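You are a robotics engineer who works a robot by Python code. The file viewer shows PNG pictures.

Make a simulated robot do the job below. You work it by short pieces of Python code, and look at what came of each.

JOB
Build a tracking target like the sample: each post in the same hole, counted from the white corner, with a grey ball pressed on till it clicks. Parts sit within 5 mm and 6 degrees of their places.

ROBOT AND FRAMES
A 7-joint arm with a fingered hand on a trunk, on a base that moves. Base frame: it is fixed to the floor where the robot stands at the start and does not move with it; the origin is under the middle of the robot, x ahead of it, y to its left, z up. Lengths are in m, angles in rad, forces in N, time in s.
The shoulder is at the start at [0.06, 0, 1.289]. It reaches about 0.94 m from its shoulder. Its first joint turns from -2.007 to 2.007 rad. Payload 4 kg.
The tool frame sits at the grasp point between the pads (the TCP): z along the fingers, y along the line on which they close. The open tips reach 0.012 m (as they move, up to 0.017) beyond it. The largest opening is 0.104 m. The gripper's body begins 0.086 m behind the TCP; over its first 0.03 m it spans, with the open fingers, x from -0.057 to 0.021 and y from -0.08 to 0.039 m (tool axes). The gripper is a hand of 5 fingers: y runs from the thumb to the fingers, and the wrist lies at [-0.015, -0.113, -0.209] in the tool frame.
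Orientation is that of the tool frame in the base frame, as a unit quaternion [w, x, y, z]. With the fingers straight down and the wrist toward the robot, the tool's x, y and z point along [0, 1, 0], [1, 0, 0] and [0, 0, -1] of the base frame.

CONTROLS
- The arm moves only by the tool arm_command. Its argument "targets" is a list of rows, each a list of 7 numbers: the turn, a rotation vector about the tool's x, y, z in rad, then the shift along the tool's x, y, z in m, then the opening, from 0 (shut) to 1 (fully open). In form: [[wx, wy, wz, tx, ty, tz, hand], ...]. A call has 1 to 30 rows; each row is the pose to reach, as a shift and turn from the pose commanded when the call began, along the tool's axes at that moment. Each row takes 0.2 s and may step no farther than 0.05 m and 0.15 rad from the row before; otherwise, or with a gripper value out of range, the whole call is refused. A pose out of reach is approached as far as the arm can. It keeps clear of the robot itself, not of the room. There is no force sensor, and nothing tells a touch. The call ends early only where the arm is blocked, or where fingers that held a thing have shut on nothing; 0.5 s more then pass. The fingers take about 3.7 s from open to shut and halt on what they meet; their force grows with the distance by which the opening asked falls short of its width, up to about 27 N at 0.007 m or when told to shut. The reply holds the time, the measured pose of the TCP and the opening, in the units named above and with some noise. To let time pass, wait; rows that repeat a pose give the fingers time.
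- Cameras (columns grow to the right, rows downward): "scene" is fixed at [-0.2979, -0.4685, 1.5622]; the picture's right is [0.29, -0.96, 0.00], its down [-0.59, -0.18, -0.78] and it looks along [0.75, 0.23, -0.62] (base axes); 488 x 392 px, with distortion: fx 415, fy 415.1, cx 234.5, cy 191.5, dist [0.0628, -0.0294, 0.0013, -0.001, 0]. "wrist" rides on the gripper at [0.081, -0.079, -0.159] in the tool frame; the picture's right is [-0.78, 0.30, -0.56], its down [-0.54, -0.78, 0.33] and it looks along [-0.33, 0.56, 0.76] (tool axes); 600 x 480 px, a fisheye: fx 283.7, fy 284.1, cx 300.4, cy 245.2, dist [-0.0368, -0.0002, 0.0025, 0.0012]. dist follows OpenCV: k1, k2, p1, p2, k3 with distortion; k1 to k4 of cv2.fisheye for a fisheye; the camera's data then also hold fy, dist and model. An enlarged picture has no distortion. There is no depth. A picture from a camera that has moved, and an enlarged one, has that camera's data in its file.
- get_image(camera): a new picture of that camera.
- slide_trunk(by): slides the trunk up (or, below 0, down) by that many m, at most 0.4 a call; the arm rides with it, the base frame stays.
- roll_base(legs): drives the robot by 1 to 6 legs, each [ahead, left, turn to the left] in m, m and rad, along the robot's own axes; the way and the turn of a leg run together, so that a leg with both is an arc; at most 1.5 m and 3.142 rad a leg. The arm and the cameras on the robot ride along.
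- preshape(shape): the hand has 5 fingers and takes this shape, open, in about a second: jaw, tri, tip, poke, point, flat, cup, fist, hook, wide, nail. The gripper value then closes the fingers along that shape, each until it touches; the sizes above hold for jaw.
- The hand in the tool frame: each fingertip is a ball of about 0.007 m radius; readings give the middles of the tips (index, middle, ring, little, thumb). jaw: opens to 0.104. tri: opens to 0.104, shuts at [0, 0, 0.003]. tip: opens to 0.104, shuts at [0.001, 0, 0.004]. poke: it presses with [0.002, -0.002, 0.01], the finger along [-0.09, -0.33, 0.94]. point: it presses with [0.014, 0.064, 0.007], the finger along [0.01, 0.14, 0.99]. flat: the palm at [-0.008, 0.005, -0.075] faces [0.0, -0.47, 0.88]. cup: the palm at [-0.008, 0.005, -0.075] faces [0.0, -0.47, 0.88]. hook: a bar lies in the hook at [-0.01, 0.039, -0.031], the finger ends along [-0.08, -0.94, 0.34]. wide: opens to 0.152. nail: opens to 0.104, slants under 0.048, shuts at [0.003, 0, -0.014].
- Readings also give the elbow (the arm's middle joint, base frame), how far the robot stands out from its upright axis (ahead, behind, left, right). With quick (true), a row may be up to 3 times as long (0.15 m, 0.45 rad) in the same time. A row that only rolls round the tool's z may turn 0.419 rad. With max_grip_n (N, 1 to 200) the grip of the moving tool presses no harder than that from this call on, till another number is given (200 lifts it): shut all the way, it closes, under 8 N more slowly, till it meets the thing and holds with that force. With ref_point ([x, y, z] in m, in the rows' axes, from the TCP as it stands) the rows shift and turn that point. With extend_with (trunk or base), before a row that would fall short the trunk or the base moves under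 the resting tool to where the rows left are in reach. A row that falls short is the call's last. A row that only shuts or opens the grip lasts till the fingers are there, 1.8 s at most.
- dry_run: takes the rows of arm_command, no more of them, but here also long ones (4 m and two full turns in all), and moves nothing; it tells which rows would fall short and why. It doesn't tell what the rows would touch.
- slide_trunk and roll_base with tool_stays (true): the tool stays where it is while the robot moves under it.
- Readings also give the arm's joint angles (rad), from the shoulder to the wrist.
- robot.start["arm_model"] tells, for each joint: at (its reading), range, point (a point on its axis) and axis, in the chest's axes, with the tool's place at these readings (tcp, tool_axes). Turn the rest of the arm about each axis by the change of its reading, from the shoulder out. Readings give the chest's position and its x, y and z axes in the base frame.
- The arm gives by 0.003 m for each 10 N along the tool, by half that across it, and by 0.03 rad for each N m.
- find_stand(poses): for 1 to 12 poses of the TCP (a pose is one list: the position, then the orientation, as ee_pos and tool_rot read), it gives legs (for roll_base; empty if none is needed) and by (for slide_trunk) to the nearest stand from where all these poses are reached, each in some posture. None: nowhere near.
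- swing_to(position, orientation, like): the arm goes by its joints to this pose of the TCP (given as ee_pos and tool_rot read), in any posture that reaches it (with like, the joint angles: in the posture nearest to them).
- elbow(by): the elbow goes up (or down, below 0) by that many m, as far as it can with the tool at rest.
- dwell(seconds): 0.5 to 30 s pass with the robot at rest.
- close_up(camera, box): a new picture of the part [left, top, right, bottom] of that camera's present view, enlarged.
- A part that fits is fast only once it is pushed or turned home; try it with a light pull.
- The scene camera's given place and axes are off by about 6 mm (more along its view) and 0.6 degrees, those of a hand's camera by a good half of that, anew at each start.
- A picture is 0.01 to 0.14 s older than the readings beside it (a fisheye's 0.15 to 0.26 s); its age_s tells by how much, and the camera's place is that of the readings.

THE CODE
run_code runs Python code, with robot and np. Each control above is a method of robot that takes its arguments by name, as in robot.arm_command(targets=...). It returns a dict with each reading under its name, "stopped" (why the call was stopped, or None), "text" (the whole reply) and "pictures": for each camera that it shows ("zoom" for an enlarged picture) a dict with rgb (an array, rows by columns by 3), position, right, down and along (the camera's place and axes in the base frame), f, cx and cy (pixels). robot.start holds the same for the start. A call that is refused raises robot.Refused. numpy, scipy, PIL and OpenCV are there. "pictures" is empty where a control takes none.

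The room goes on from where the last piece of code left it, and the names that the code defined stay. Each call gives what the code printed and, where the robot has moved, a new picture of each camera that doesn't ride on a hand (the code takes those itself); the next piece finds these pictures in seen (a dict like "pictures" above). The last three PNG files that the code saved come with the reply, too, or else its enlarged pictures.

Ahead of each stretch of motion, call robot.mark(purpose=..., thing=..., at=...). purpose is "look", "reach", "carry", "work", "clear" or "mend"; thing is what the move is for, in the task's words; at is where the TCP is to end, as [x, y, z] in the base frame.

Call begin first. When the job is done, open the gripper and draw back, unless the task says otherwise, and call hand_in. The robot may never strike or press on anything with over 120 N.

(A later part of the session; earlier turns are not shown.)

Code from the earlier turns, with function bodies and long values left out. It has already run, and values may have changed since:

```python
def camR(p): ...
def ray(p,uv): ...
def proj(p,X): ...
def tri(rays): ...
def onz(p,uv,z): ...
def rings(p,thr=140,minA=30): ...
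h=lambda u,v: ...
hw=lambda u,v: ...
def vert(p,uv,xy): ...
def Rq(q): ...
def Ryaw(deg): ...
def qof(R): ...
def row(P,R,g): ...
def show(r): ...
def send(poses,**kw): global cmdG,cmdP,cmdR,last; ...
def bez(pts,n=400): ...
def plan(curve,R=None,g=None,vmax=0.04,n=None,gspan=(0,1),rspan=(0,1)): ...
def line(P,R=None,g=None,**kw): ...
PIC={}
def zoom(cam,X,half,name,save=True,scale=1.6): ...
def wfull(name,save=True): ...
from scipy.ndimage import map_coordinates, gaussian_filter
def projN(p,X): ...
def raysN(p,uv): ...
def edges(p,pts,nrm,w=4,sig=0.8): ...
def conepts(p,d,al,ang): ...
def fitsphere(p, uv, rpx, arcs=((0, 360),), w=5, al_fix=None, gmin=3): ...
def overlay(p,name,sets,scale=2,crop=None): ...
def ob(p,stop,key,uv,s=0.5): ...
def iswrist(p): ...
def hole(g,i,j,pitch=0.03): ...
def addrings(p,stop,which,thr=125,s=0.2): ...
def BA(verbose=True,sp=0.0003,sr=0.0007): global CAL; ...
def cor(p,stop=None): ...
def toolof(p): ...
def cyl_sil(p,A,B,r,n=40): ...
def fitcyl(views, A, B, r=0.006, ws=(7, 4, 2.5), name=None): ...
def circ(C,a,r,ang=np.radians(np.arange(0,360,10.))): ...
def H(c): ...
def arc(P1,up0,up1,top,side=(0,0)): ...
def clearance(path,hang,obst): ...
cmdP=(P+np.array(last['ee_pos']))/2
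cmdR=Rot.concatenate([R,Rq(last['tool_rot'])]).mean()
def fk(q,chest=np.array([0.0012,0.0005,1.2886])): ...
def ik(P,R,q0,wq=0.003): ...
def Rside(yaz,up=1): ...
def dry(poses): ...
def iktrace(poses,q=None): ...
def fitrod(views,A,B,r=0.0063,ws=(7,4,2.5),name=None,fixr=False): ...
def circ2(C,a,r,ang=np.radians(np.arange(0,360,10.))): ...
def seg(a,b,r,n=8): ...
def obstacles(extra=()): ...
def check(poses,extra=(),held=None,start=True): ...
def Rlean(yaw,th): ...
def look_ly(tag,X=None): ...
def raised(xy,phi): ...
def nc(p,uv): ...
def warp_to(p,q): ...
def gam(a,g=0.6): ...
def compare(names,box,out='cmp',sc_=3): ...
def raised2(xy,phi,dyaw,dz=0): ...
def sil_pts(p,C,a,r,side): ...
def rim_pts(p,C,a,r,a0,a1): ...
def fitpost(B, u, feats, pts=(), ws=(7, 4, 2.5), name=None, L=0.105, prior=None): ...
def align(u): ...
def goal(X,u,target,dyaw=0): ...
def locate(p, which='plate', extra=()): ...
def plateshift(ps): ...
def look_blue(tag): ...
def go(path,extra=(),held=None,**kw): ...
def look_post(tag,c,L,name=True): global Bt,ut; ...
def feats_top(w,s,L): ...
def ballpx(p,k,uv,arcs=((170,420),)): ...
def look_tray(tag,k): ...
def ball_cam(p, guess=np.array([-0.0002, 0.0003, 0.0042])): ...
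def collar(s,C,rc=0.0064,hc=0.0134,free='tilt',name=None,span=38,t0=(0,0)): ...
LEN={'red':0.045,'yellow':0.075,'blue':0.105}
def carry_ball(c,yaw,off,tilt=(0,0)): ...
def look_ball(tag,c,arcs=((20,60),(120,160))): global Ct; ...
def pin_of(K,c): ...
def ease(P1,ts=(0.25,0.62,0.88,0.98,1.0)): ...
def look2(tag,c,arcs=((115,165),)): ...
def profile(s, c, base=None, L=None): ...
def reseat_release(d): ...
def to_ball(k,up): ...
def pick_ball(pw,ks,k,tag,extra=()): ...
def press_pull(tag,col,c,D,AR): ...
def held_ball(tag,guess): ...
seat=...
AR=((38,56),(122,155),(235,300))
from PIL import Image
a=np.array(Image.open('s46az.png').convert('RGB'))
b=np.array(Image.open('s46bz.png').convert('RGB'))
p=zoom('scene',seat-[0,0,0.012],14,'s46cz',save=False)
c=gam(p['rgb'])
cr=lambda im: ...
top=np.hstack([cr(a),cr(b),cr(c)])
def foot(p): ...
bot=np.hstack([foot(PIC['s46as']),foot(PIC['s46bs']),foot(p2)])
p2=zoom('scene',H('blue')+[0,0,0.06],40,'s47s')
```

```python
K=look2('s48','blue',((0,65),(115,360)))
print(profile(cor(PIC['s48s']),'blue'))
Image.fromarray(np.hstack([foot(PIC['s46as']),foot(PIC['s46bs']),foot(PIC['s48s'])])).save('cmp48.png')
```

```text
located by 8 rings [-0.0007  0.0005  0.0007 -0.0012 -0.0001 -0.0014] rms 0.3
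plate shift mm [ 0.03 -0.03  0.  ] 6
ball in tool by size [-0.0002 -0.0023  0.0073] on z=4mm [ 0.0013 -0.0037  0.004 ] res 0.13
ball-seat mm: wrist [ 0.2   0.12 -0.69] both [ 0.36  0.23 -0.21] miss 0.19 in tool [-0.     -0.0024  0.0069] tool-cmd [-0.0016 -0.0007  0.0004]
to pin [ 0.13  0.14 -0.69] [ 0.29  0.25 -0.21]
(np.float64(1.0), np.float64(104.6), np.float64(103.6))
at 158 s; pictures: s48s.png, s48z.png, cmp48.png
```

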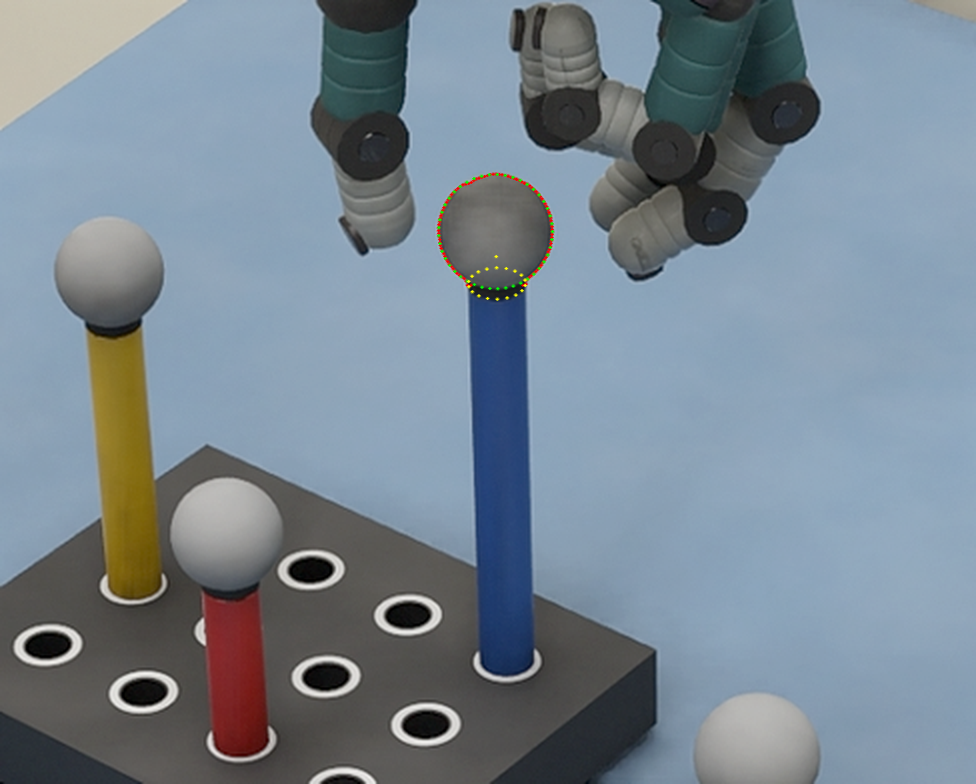

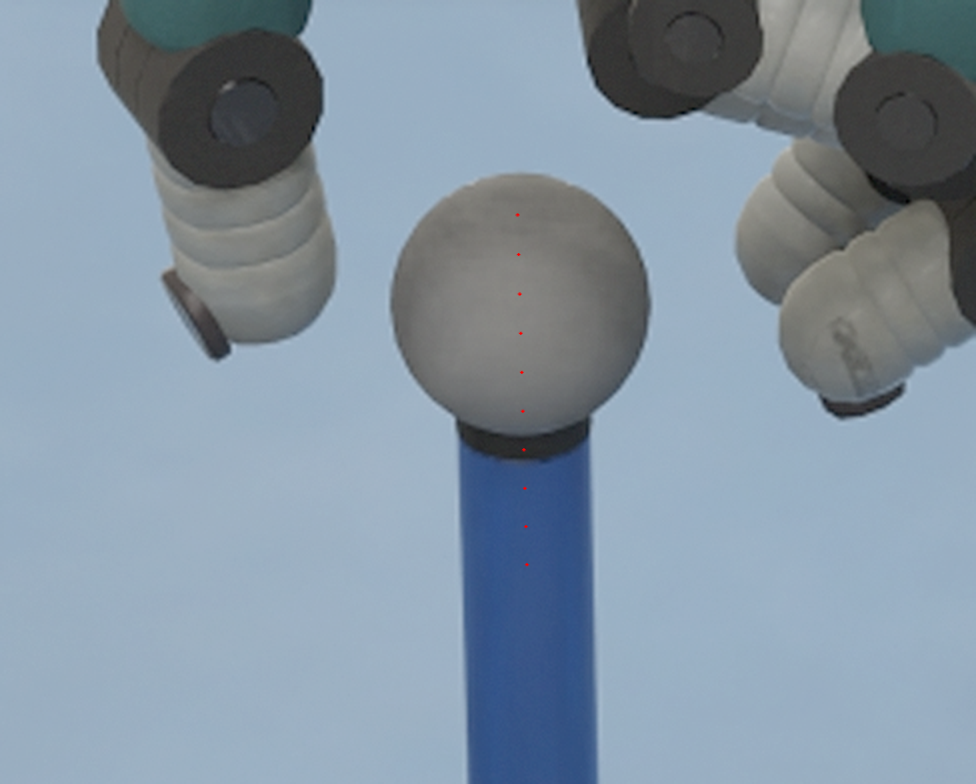

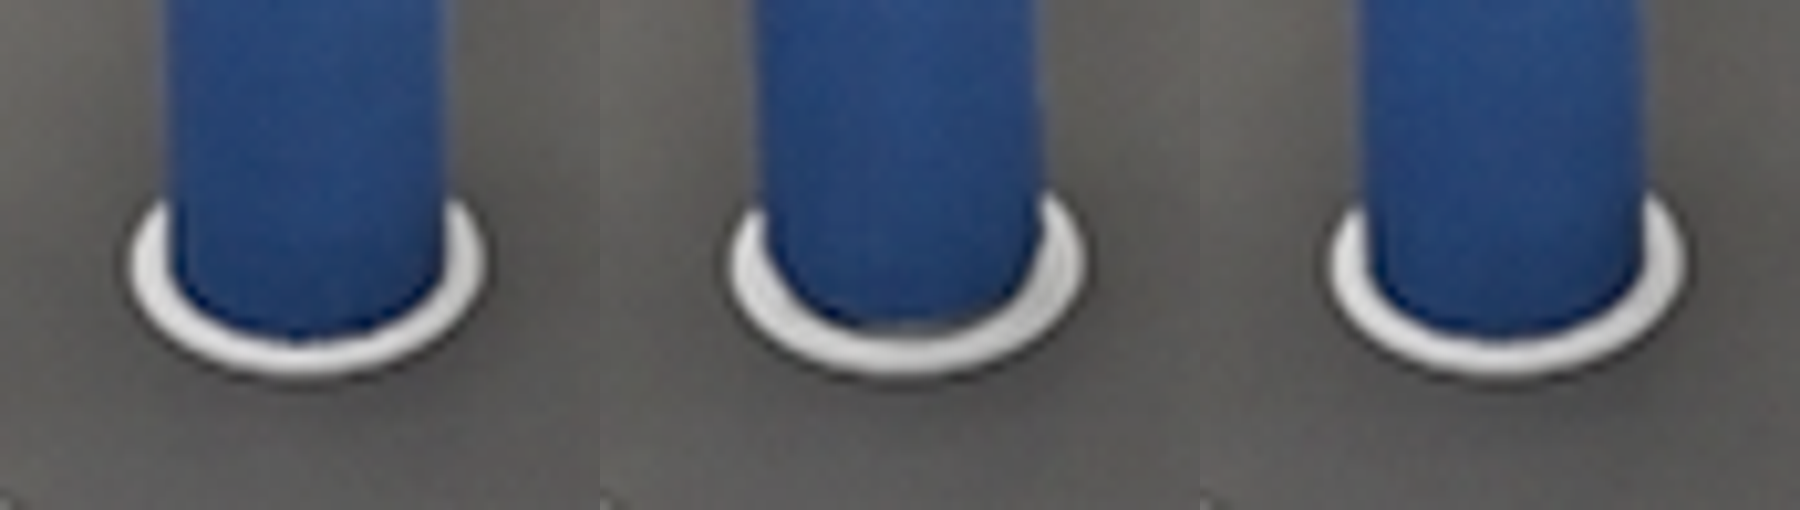

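```python
P0=cmdP.copy(); Pe=np.array([0.55,-0.15,1.12])
robot.mark(purpose='clear',thing='grey ball',at=Pe.tolist())
r=send(plan(bez([P0,P0+[0.004,-0.006,0.06],P0+[0,-0.004,0.11],Pe]),g=0.85,vmax=0.028))
pf=zoom('scene',[0.56,-0.10,0.905],45,'final')
ps=zoom('scene',[0.44,-0.29,0.905],52,'finalS')
```

```text
t 159.7 stopped None pos [0.5475, -0.1498, 1.119] cmd [ 0.55 -0.15  1.12] rot err(deg,base) [-0.16  0.19  0.09] w 0.0907
  tips [[0.0093, 0.0515, 0.0044], [-0.0078, 0.0507, 0.0038], [-0.0253, -0.0068, -0.0553], [-0.0364, -0.0082, -0.0616], [-0.0006, -0.0523, 0.0036]]
  joints [0.632, 0.632, 0.543, 1.751, 2.122, -0.752, -1.609] chest [0.0013, -0.0003, 1.2878]
at 160 s; pictures: scene, final.png, finalS.png
```

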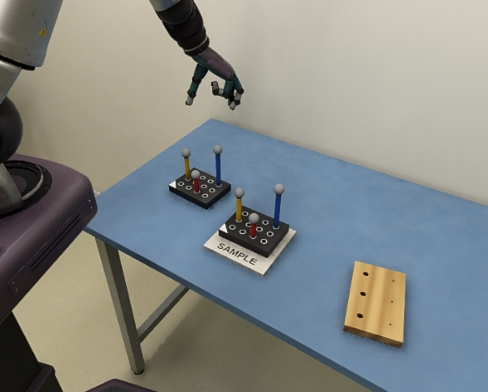

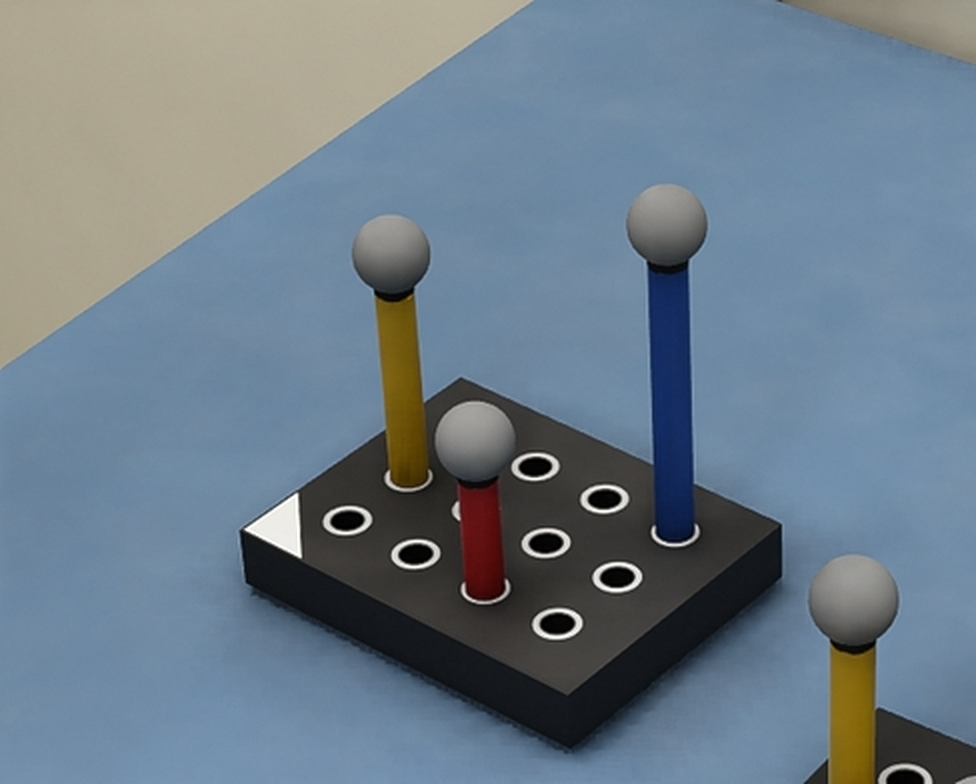

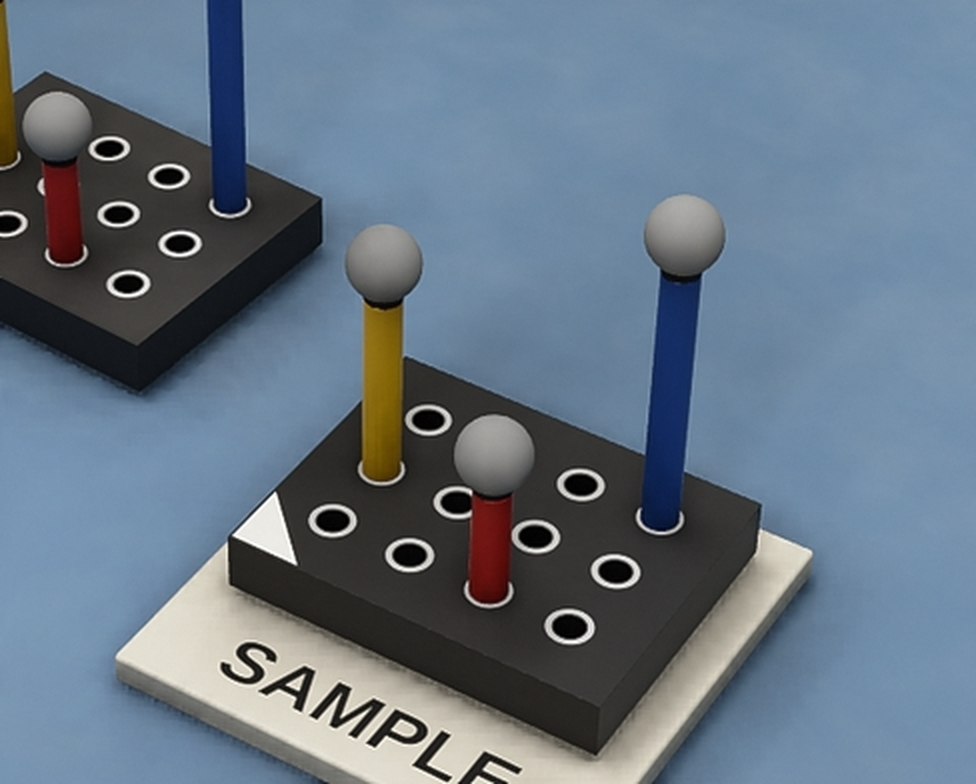

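```python
q=cor(zoom('scene',[0.56,-0.10,0.905],38,'fin2',save=False))
from scipy.optimize import least_squares
for c in ('red','yellow','blue'):
    S=H(c)+[0,0,LEN[c]+0.0134]; u=projN(q,S[None])[0]; d=np.dot(S-q['position'],q['along']); k=q['f']/d; rr=0.0125*k
    pts=[]
    for a in np.radians(np.r_[125:415:5]):
        t=np.linspace(0.8*rr,1.2*rr,81); xy=u+t[:,None]*[np.cos(a),np.sin(a)]
        I=np.stack([map_coordinates(q['rgb'][...,j].astype(float),[xy[:,1],xy[:,0]],order=1) for j in range(3)],-1)
        g=np.linalg.norm(I[6:]-I[:-6],axis=1); pts.append(xy[3+np.argmax(g)])
    pts=np.array(pts); s=least_squares(lambda x:np.linalg.norm(pts-x[:2],axis=1)-x[2],[*u,rr],loss='soft_l1',f_scale=0.5).x
    print(c,'ball off its place in the picture, mm',((s[:2]-u)/k*1000).round(2),'r',round(s[2]/k*1000,2),profile(q,c))
```

```text
red ball off its place in the picture, mm [-0.06  0.19] r 12.59 (np.float64(1.0), np.float64(44.2), np.float64(43.2))
yellow ball off its place in the picture, mm [ 0.39 -0.02] r 12.52 (np.float64(0.9), np.float64(74.1), np.float64(73.2))
blue ball off its place in the picture, mm [-0.08 -0.25] r 12.49 (np.float64(1.4), np.float64(104.5), np.float64(103.1))
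at 160 s; pictures: 489_zoom.png
```

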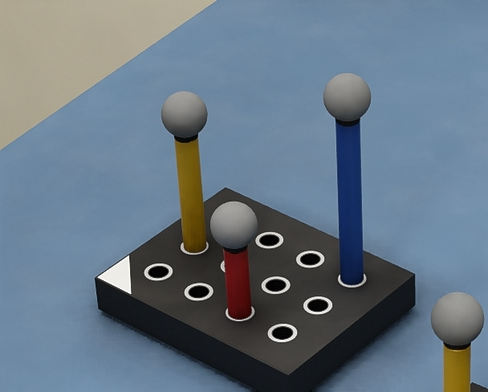

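Request:
hand_in()

```text
Handed in.
```

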